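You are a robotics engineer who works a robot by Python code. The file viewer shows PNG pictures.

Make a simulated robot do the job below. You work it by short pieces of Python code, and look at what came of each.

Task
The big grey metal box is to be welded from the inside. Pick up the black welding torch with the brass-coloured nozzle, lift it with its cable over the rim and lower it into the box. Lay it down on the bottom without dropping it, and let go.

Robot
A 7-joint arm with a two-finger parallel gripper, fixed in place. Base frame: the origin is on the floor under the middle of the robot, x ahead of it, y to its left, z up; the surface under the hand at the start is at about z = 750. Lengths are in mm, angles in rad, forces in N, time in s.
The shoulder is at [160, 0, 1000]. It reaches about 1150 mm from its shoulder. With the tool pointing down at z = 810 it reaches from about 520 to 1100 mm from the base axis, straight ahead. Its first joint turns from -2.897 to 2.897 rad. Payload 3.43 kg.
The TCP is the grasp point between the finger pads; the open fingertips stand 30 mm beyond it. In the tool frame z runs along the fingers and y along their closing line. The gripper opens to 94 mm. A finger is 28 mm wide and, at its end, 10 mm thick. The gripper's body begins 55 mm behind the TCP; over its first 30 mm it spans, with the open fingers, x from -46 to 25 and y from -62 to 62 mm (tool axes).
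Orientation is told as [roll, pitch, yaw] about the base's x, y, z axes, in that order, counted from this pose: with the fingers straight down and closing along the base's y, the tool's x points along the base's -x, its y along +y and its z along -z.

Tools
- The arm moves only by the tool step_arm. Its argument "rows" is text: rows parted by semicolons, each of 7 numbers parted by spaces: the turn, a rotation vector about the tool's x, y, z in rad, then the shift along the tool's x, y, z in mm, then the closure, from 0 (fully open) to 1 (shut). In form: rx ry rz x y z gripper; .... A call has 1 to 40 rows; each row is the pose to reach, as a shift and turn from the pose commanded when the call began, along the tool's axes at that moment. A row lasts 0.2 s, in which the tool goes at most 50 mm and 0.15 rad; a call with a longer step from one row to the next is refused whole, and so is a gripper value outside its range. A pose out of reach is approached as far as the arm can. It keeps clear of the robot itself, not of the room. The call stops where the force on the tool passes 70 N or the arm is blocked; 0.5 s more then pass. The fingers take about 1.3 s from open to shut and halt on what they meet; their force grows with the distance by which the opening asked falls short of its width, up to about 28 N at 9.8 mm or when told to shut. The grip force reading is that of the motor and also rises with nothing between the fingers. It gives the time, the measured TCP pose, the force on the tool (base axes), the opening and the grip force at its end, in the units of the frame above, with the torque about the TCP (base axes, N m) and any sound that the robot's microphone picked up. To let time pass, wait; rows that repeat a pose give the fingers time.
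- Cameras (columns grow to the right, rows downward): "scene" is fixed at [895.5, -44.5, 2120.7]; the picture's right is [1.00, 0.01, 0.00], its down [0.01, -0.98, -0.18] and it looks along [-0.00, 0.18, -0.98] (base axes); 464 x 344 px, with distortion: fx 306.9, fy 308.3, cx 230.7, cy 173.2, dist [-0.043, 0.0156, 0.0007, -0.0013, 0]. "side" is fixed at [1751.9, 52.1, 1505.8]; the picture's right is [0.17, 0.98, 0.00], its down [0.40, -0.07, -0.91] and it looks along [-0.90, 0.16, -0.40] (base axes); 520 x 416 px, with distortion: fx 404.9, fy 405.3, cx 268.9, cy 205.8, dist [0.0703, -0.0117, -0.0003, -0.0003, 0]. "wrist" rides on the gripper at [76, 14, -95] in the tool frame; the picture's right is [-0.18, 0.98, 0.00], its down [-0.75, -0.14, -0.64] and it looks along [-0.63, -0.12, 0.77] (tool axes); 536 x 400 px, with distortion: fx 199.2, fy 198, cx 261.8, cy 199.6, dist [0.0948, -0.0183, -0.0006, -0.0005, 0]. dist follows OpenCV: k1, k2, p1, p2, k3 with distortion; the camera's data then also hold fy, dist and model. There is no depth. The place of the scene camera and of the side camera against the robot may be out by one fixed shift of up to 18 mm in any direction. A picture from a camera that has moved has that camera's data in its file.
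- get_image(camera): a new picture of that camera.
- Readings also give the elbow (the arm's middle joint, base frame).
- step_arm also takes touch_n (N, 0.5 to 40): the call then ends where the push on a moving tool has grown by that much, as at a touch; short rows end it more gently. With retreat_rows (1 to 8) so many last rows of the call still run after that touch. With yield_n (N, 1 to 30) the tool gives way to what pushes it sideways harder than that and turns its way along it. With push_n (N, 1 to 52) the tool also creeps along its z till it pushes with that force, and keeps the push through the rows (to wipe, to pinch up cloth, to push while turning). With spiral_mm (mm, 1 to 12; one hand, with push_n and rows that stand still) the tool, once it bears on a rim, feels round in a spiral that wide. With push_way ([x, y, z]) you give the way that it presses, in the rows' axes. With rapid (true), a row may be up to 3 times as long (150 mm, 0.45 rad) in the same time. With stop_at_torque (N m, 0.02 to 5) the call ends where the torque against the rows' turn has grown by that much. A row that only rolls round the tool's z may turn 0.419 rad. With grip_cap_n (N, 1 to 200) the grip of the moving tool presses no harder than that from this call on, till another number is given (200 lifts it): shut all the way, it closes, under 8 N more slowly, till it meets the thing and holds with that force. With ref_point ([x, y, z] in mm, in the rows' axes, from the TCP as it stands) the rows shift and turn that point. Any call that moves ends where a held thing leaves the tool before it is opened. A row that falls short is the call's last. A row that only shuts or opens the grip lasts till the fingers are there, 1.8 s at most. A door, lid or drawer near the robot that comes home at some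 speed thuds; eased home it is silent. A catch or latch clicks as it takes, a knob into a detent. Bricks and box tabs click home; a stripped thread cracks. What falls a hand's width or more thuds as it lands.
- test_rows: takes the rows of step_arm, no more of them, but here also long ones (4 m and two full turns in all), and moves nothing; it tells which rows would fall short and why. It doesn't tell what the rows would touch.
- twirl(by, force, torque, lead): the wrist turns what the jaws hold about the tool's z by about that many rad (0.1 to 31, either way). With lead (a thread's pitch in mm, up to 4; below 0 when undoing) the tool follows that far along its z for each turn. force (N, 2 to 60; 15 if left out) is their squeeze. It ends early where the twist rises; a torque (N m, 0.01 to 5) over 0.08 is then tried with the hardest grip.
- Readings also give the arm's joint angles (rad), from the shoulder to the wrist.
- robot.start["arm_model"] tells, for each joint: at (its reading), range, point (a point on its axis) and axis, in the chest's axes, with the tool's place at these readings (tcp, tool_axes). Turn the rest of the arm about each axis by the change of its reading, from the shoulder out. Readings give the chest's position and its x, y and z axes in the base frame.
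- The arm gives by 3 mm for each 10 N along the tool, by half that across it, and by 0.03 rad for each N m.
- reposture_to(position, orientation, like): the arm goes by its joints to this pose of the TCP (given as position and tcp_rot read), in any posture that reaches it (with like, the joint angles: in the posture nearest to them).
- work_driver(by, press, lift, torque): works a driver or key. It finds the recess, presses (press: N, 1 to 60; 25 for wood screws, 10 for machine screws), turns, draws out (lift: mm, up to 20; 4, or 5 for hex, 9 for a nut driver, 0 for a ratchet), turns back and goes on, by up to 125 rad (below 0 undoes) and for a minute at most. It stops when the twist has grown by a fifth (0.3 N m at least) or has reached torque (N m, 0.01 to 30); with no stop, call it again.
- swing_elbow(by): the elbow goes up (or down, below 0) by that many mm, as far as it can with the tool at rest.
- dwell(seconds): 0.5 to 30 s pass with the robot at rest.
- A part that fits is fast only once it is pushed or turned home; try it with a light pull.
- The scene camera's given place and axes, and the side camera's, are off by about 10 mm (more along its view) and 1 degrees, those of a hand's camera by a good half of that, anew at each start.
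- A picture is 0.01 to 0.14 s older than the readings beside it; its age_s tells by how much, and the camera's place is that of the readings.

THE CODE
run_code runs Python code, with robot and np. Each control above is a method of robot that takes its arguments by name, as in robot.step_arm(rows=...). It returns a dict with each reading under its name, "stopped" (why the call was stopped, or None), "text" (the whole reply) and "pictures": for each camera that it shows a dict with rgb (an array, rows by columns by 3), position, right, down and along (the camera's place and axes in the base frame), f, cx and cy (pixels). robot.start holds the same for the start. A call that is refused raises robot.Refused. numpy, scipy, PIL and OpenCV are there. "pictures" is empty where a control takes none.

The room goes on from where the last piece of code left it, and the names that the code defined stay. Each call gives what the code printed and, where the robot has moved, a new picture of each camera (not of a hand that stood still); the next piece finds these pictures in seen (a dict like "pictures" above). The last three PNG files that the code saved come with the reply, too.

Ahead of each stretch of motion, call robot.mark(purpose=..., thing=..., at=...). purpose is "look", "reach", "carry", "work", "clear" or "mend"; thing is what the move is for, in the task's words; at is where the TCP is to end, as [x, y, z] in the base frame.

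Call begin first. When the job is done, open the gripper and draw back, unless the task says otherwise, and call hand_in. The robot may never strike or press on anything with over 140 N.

Request:
begin()

```text
The code runs in /workdir/runs/start0.
t: 0.0
position: [601.8, 229.2, 1446.0]
tcp_rot: [-0.001, -0.001, 0.001]
wrist_force: [-0.5, -0.1, -0.2]
ft_torque: [0.0, 0.02, 0.02]
grip_width: 94.0
grasp_force: 0.0
joint angles: [-0.464, 0.079, 0.016, 1.223, -0.002, 1.84, 0.48]
elbow: [232.5, 36.5, 1493.4]
chest position: [160.7, -0.5, 998.3]
chest axes: [[1.0, 0.0, -0.0005], [0.0, 1.0, 0.0], [0.0005, 0.0, 1.0]]
at 0 s; pictures: scene, wrist, side
```

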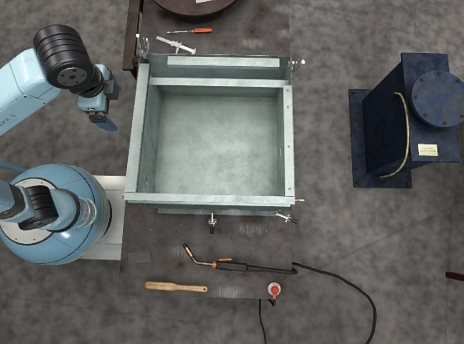

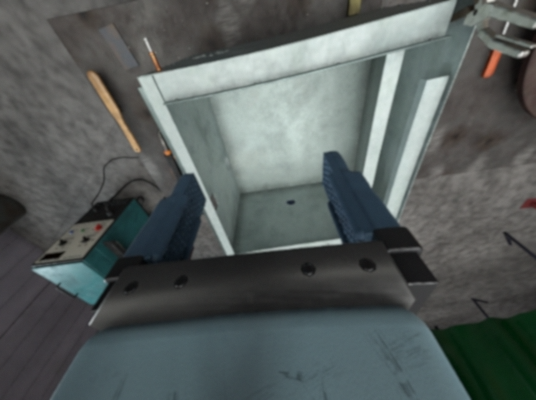

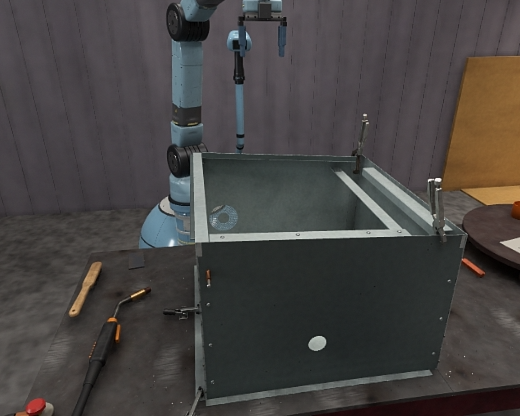

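```python
import cv2
from PIL import Image
S=robot.start
print({k:v for k,v in S.items() if k not in('pictures','text')})
for n,p in S['pictures'].items():
    print(n,{k:v for k,v in p.items() if k!='rgb'})
def up(p,name,box=None,s=3):
    im=Image.fromarray(np.asarray(p['rgb']).astype(np.uint8))
    if box: im=im.crop(box)
    im=im.resize((im.width*s,im.height*s),Image.BICUBIC); im.save(name)
up(S['pictures']['scene'],'a.png');up(S['pictures']['side'],'b.png');up(S['pictures']['wrist'],'c.png')
```

```text
{'stopped': None, 't': 0.0, 'position': [601.8, 229.2, 1446.0], 'tcp_rot': [-0.001, -0.001, 0.001], 'wrist_force': [-0.5, -0.1, -0.2], 'ft_torque': [0.0, 0.02, 0.02], 'grip_width': 94.0, 'grasp_force': 0.0, 'joint angles': [-0.464, 0.079, 0.016, 1.223, -0.002, 1.84, 0.48], 'elbow': [232.5, 36.5, 1493.4], 'chest position': [160.7, -0.5, 998.3], 'chest axes': [[1.0, 0.0, -0.0005], [0.0, 1.0, 0.0], [0.0005, 0.0, 1.0]], 'arm_model': {'at': [-0.46461, 0.07906, 0.01606, 1.22278, -0.0014, 1.83975, 0.48049], 'range': [[-2.86234, 2.86234], [-1.46608, 2.05949], [-2.56563, 2.56563], [0.03491, 2.56563], [-2.86234, 2.86234], [-2.00713, 2.00713], [-3.00197, 3.00197]], 'point': [[-0.4, 0.0, -158.5], [-0.5, 0.0, 1.5], [10.0, 5.3, 150.5], [72.3, 37.4, 494.8], [183.1, 95.0, 573.8], [439.9, 228.9, 653.8], [439.9, 228.9, 583.8]], 'axis': [[0.0005, 0.0, -1.0], [-0.4481, 0.894, -0.0002], [0.0701, 0.0354, 0.9969], [-0.4625, 0.8866, 0.0011], [0.8548, 0.4455, 0.2662], [-0.4621, 0.8868, -0.0002], [0.0006, 0.0, -1.0]], 'slides': [False, False, False, False, False, False, False], 'tcp': [440.0, 228.9, 448.8], 'tool_axes': [[-1.0, 0.0001, -0.0006], [0.0001, 1.0, 0.0], [0.0006, 0.0, -1.0]]}}
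scene {'position': array([ 895.5,  -44.5, 2120.7]), 'right': array([0.9999, 0.0126, 0.    ]), 'down': array([ 0.0124, -0.9837, -0.1791]), 'along': array([-0.0023,  0.1791, -0.9838]), 'f': 306.9, 'cx': 230.7, 'cy': 173.2, 'fy': 308.3, 'dist': array([-0.043 ,  0.0156,  0.0007, -0.0013,  0.    ]), 'model': 'radial', 'age_s': 0.071}
wrist {'position': array([ 526.3,  245. , 1539.4]), 'right': array([ 1.840e-01,  9.829e-01, -3.000e-04]), 'down': array([ 0.754 , -0.1409,  0.6415]), 'along': array([ 0.6305, -0.1183, -0.7671]), 'f': 199.2, 'cx': 261.8, 'cy': 199.6, 'fy': 198.0, 'dist': array([ 0.0948, -0.0183, -0.0006, -0.0005,  0.    ]), 'model': 'radial', 'age_s': 0.038}
side {'position': array([1751.9,   52.1, 1505.8]), 'right': array([0.1729, 0.9849, 0.    ]), 'down': array([ 0.3989, -0.07  , -0.9143]), 'along': array([-0.9006,  0.158 , -0.4049]), 'f': 404.9, 'cx': 268.9, 'cy': 205.8, 'fy': 405.3, 'dist': array([ 0.0703, -0.0117, -0.0003, -0.0003,  0.    ]), 'model': 'radial', 'age_s': 0.106}
at 0 s; pictures: a.png, b.png, c.png
```

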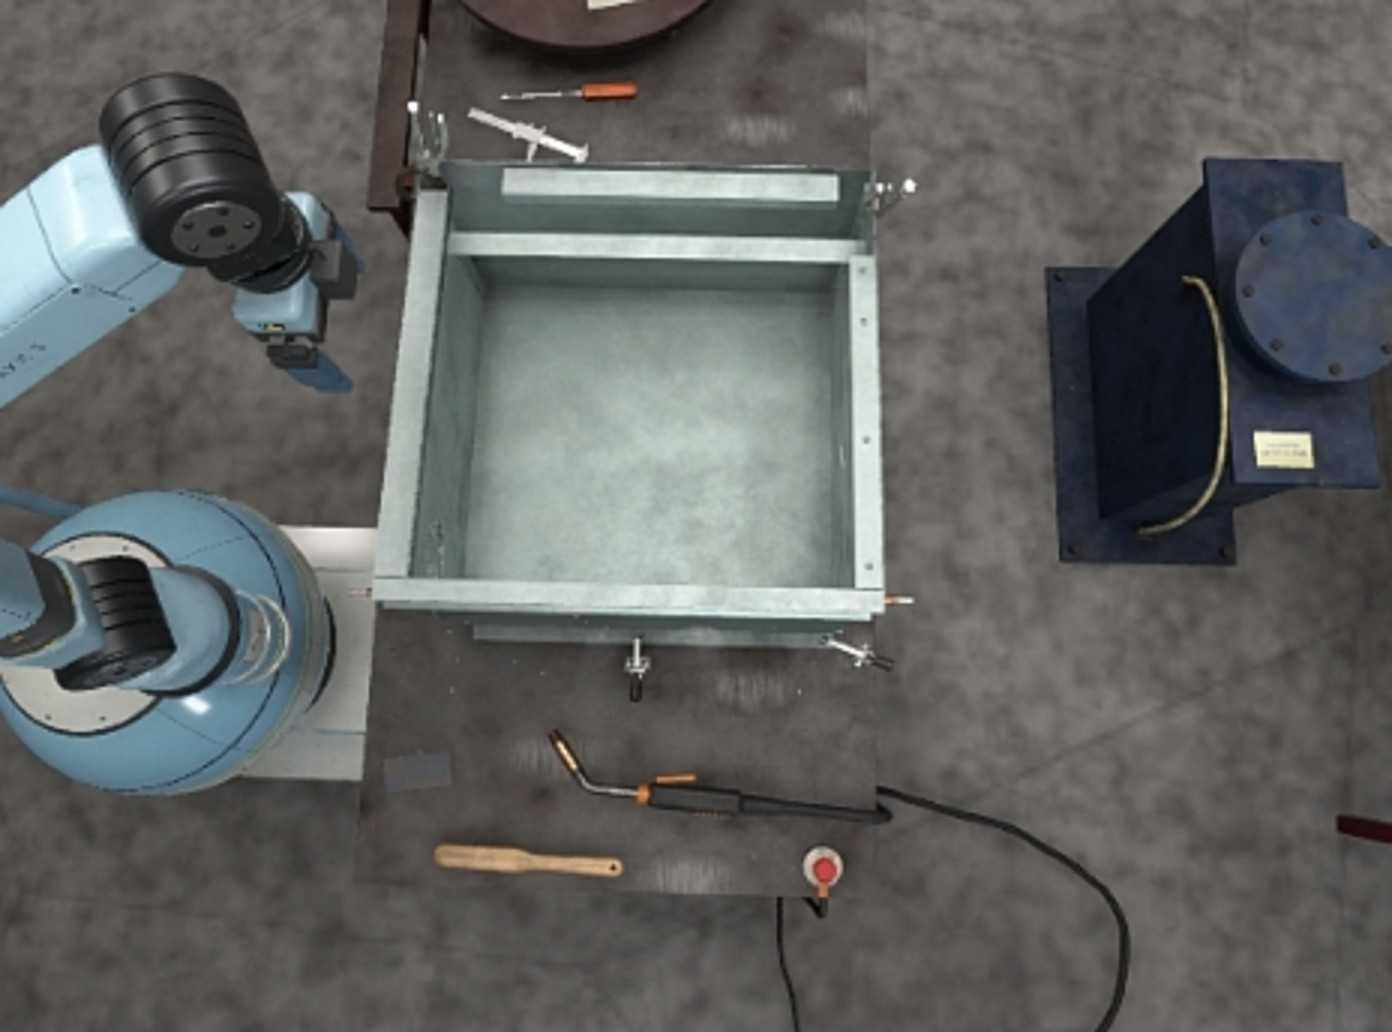

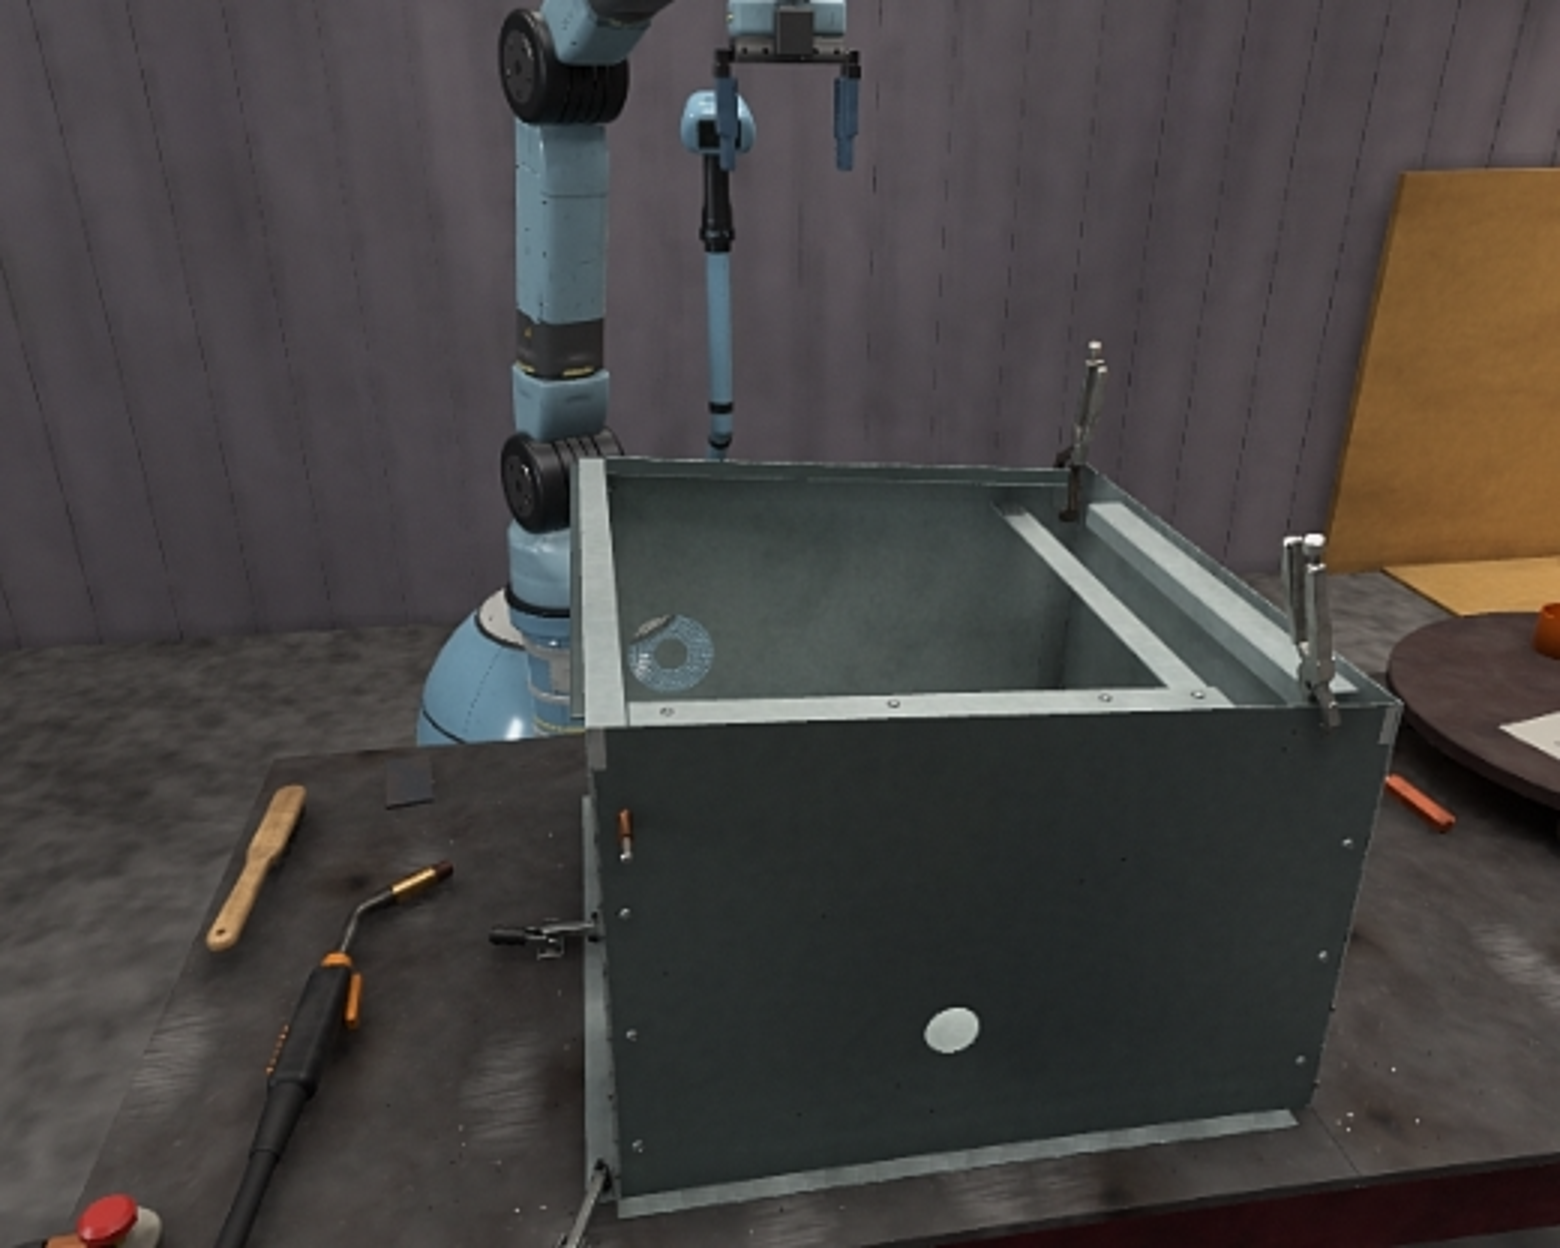

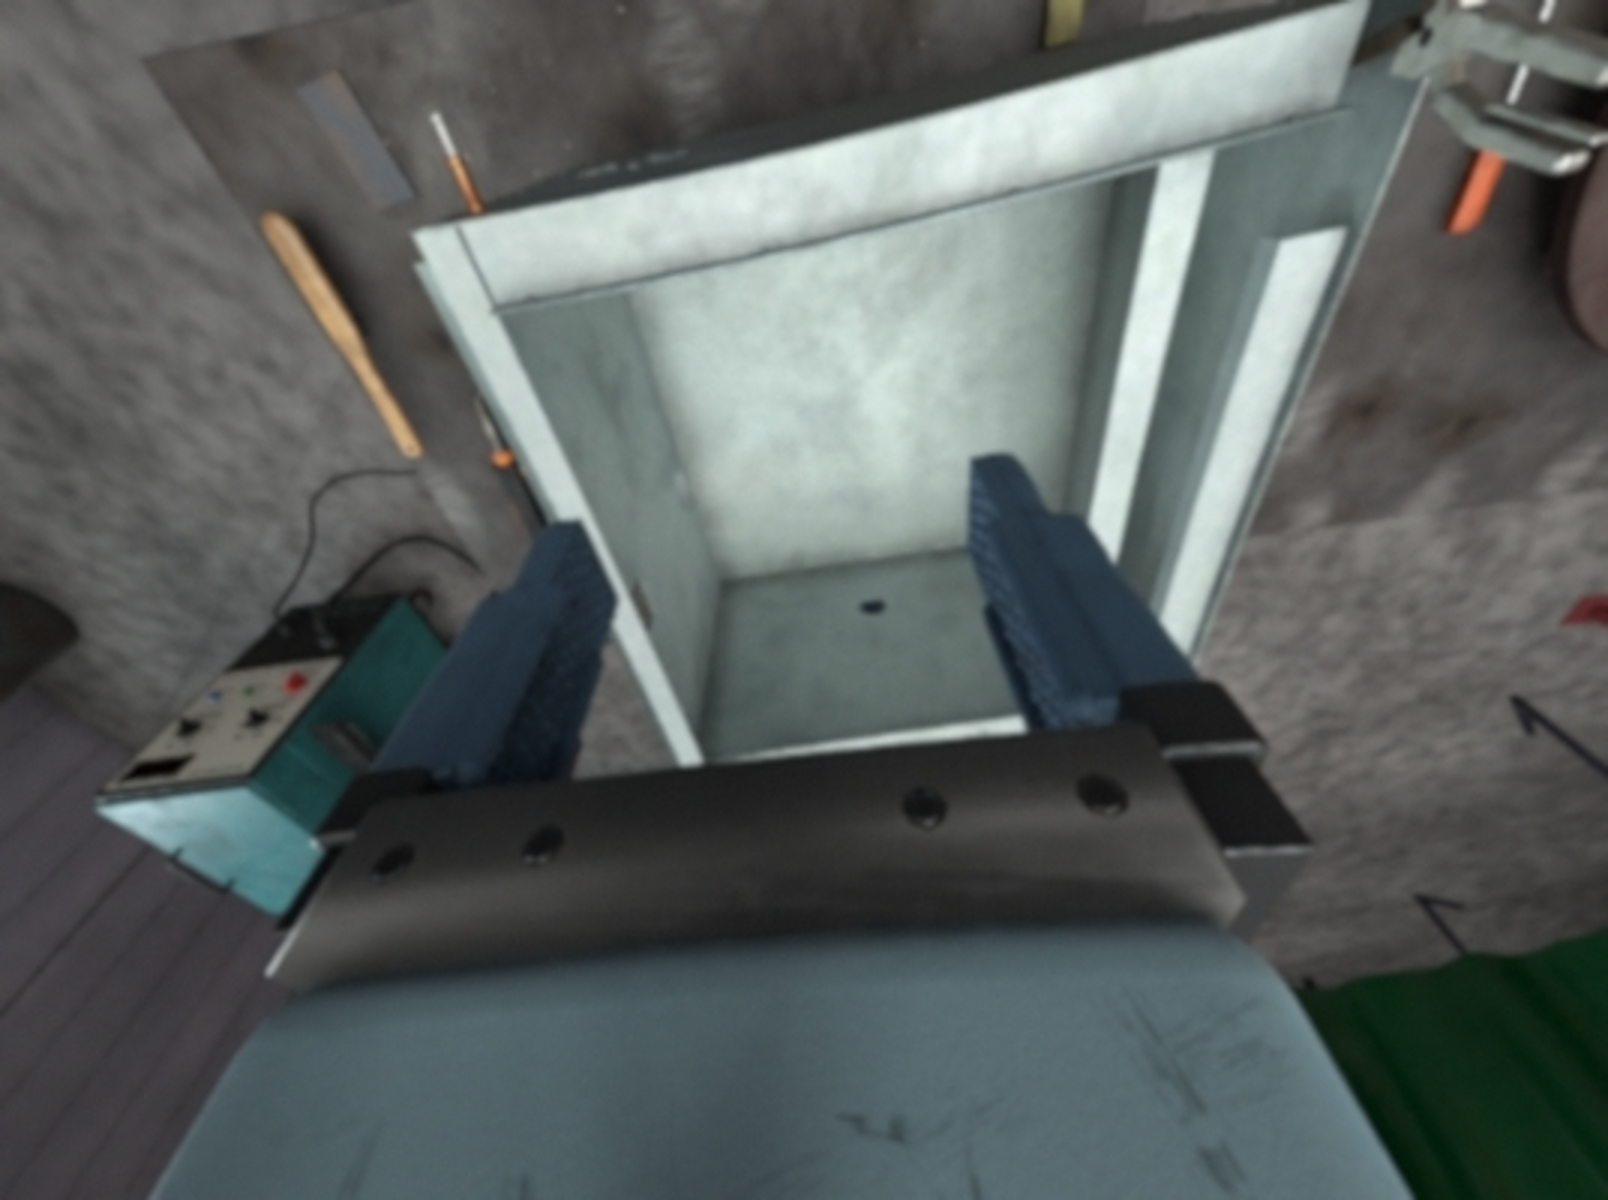

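```python
def K(p): return np.array([[p['f'],0,p['cx']],[0,p.get('fy',p['f']),p['cy']],[0,0,1]])
def Rm(p): return np.array([p['right'],p['down'],p['along']])
def ray(p,u,v):
    x=cv2.undistortPointsIter(np.array([[[u,v]]],float),K(p),np.array(p['dist']),None,None,(3,100,1e-9))[0,0]
    d=Rm(p).T@np.array([x[0],x[1],1]); return np.array(p['position'],float),d/np.linalg.norm(d)
def onz(p,u,v,z):
    o,d=ray(p,u,v); return o+d*(z-o[2])/d[2]
def proj(p,X):
    X=np.atleast_2d(np.array(X,float)); c=(X-p['position'])@Rm(p).T
    return cv2.projectPoints(c,np.zeros(3),np.zeros(3),K(p),np.array(p['dist']))[0][:,0]
def tri(*obs):
    A=np.zeros((3,3));b=np.zeros(3);rs=[]
    for p,u,v in obs:
        o,d=ray(p,u,v);M=np.eye(3)-np.outer(d,d);A+=M;b+=M@o;rs.append((o,M))
    X=np.linalg.solve(A,b); return X.round(1),[round(float(np.linalg.norm(M@(X-o))),1) for o,M in rs]
P0=S['pictures'];sc,sd,wr=P0['scene'],P0['side'],P0['wrist']
def q(p,u,v,s=3): return (p,(u+.5)/s-.5,(v+.5)/s-.5)
pts={'nozzle tip':(q(sc,553,733),q(sd,450,868)),
'collar':(q(sc,643,795),q(sd,337,960),q(wr,502,458)),
'handle end':(q(sc,741,802),q(sd,293,1085)),
'rim near-right':(q(sc,373,600),q(sd,580,459),q(wr,413,233)),
'rim far-right':(q(sc,884,612),q(sd,587,728)),
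'rim far-left':(q(sc,872,168),q(sd,1399,704)),
'rim inner far-right':(q(sc,856,589),q(sd,627,703)),
'rim inner near-right':(q(sc,413,577),q(wr,497,312)),
'brush hole':(q(sc,612,867),q(sd,220,931),q(wr,413,450)),
'table corner':(q(sc,355,884),q(sd,275,760),q(wr,143,60)),
'red btn':(q(sc,824,869),q(sd,107,1215)),
'divider near':(q(sc,450,243),q(sd,1015,515)),
'screwdriver end':(q(sc,636,91),q(sd,1450,825),q(wr,1460,230)),
'clamp top':(q(sc,413,106),q(sd,1095,346)),
'clamp top2':(q(sc,909,186),q(sd,1314,541)),
'toggle':(q(sc,636,699),q(sd,490,936)),
'floor far right':(q(wr,722,581),q(sd,620,1198)),
}
for k,o in pts.items(): print(k,tri(*o))
print(proj(sc,[[601.8,229.2-52,1416],[601.8,229.2+52,1416]])*3+1,proj(sd,[[601.8,229.2-52,1416],[601.8,229.2+52,1416]])*3+1,proj(wr,[[601.8,229.2-52,1416],[601.8,229.2+52,1416]])*3+1)
up(sc,'a.png',(165,200,325,320),9);up(sd,'b.png',(20,260,220,416),7)
```

```text
nozzle tip (array([ 699.5, -115. ,  791.3]), [6.7, 6.7])
collar (array([ 827.7, -196.8,  794.6]), [6.1, 7.2, 1.4])
handle end (array([ 965.9, -205.6,  790.8]), [6.8, 6.8])
rim near-right (array([ 555.8,   37.5, 1158. ]), [5.2, 5.9, 2.4])
rim far-right (array([1096.2,   34.9, 1149.6]), [2.3, 2.3])
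rim far-left (array([1102. ,  567. , 1120.7]), [0.5, 0.5])
rim inner far-right (array([1067. ,   59.3, 1149. ]), [1.9, 1.9])
rim inner near-right (array([ 597.1,   65.1, 1159.8]), [2.7, 2.7])
brush hole (array([ 791.3, -292.2,  811.9]), [8.7, 11.7, 3.7])
table corner (array([ 427.4, -328.1,  775.3]), [8.4, 13.6, 5.6])
red btn (array([1079.8, -292. ,  808.5]), [8.2, 8.2])
divider near (array([ 593.6,  478.7, 1087.6]), [2.2, 2.2])
screwdriver end (array([789.9, 901.4, 783.9]), [3.8, 1.4, 4.9])
clamp top (array([ 595. ,  546.7, 1260.4]), [1.0, 1.0])
clamp top2 (array([1115.4,  473.3, 1246.1]), [2.2, 2.2])
toggle (array([815.9, -67.8, 793.5]), [8.2, 8.2])
floor far right (array([1099.5,   30.5,  770.4]), [0.0, 0.0])
[[330.11165463 401.04196238]
 [341.27700376 279.47046551]] [[722.73473564 185.22790716]
 [837.27376008 183.70955313]] [[ 574.13860982  549.00580353]
 [1004.05836037  480.26639533]]
at 0 s; pictures: a.png, b.png
```

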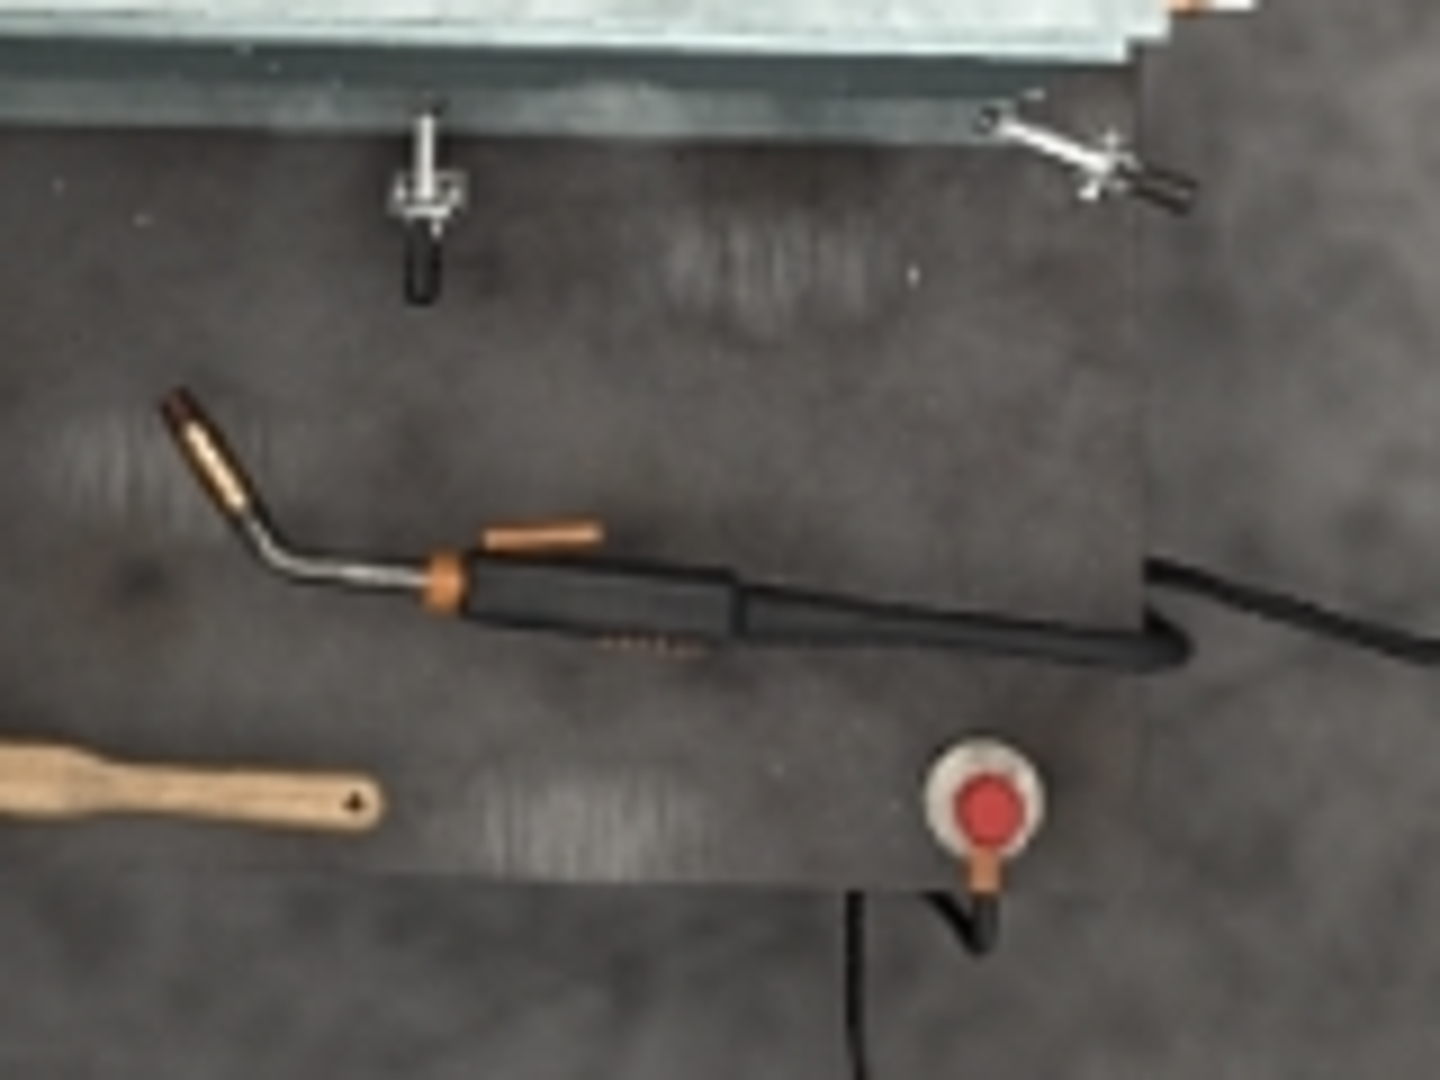

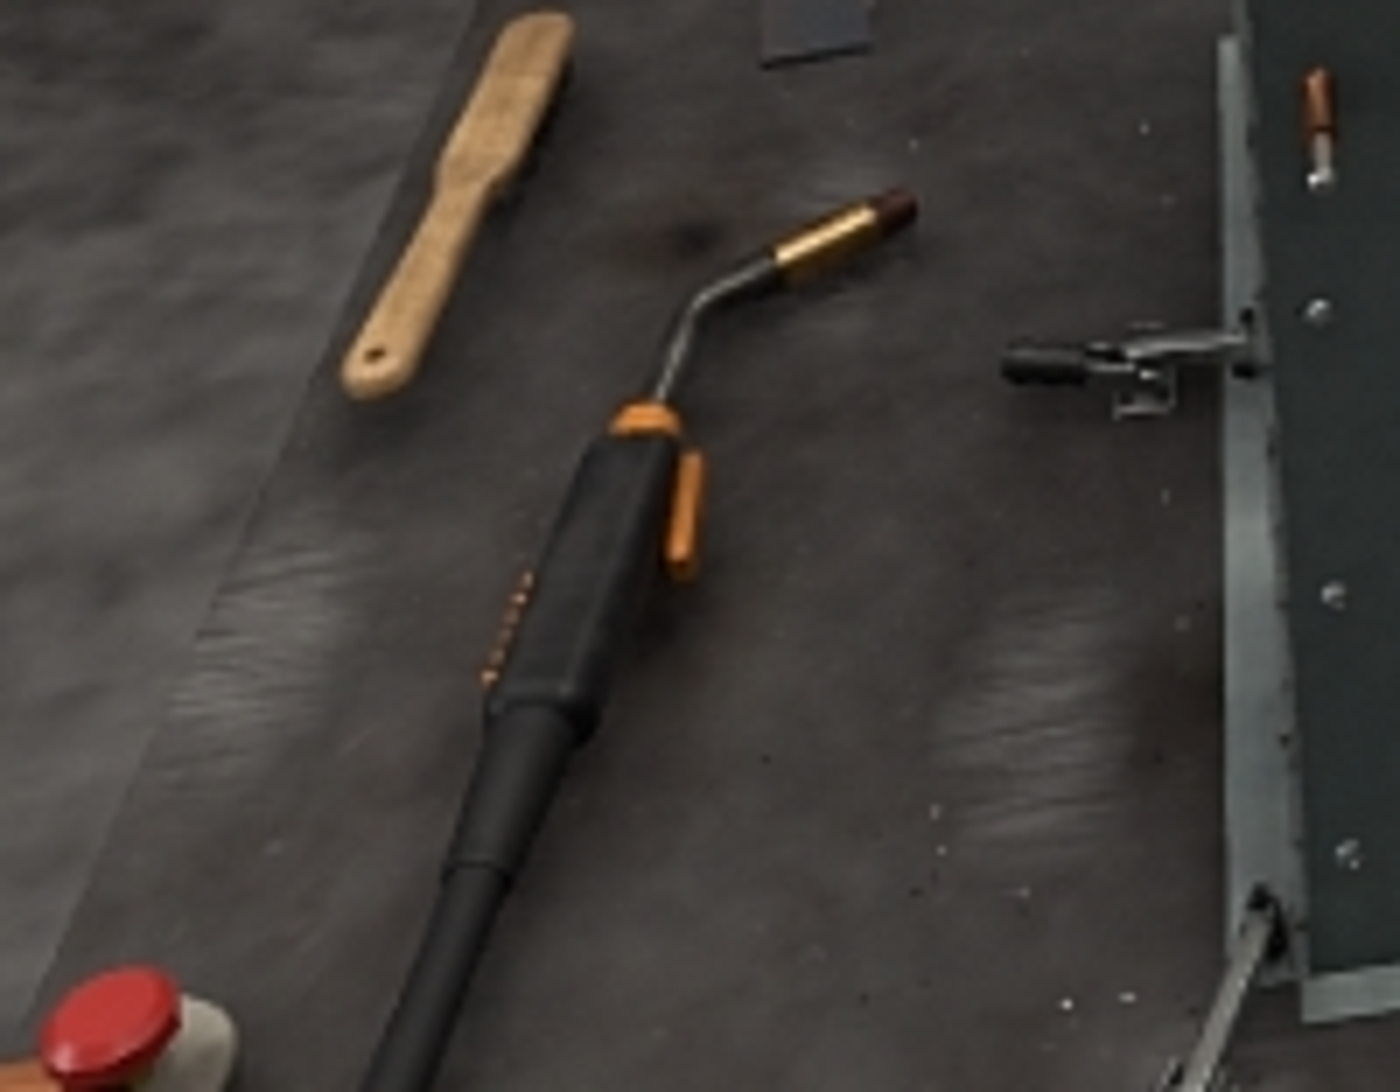

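```python
def avg(cam,n=6):
    ps=[robot.get_image(camera=cam)['pictures'][cam] for _ in range(n)]
    p=dict(ps[-1]);p['rgb']=np.mean([x['rgb'] for x in ps],0);return p
sc=avg('scene');sd=avg('side');wr=avg('wrist')
from PIL import ImageDraw
def tiles(lst,name,s=10,w=48,cols=3,g=0.8):
    rows=(len(lst)+cols-1)//cols
    out=Image.new('RGB',(cols*w*s,rows*w*s))
    for i,(p,u,v) in enumerate(lst):
        a=(255*(np.asarray(p['rgb'])/255.)**g).astype(np.uint8)
        x0,y0=int(u-w/2),int(v-w/2)
        im=Image.fromarray(a).crop((x0,y0,x0+w,y0+w)).resize((w*s,w*s),Image.BICUBIC)
        d=ImageDraw.Draw(im)
        for x in range(x0,x0+w):
            if x%10==0:
                d.text(((x-x0+.5)*s-8,2),str(x),fill=(255,255,0))
                for y in range(y0,y0+w):
                    if y%10==0:
                        cx,cy=(x-x0+.5)*s,(y-y0+.5)*s
                        d.line((cx-3,cy,cx+3,cy),fill=(255,0,0));d.line((cx,cy-3,cx,cy+3),fill=(255,0,0))
        for y in range(y0,y0+w):
            if y%10==0: d.text((2,(y-y0+.5)*s-5),str(y),fill=(255,255,0))
        out.paste(im,((i%cols)*w*s,(i//cols)*w*s))
    out.save(name)
tiles([(sc,130,195),(sc,290,200),(sc,288,68),(sc,150,68),(sc,108,110),(sc,200,258),(sc,232,265),(sc,280,290),(sc,135,280)],'a.png')
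tiles([(sd,200,160),(sd,205,240),(sd,450,232),(sd,355,165),(sd,262,42),(sd,132,305),(sd,108,342),(sd,205,392),(sd,440,370)],'b.png')
tiles([(wr,150,88),(wr,235,240),(wr,440,25),(wr,400,55),(wr,150,150),(wr,55,25),(wr,185,185),(wr,335,165),(wr,290,200)],'c.png')
```

```text
at 0 s; pictures: a.png, b.png, c.png
```

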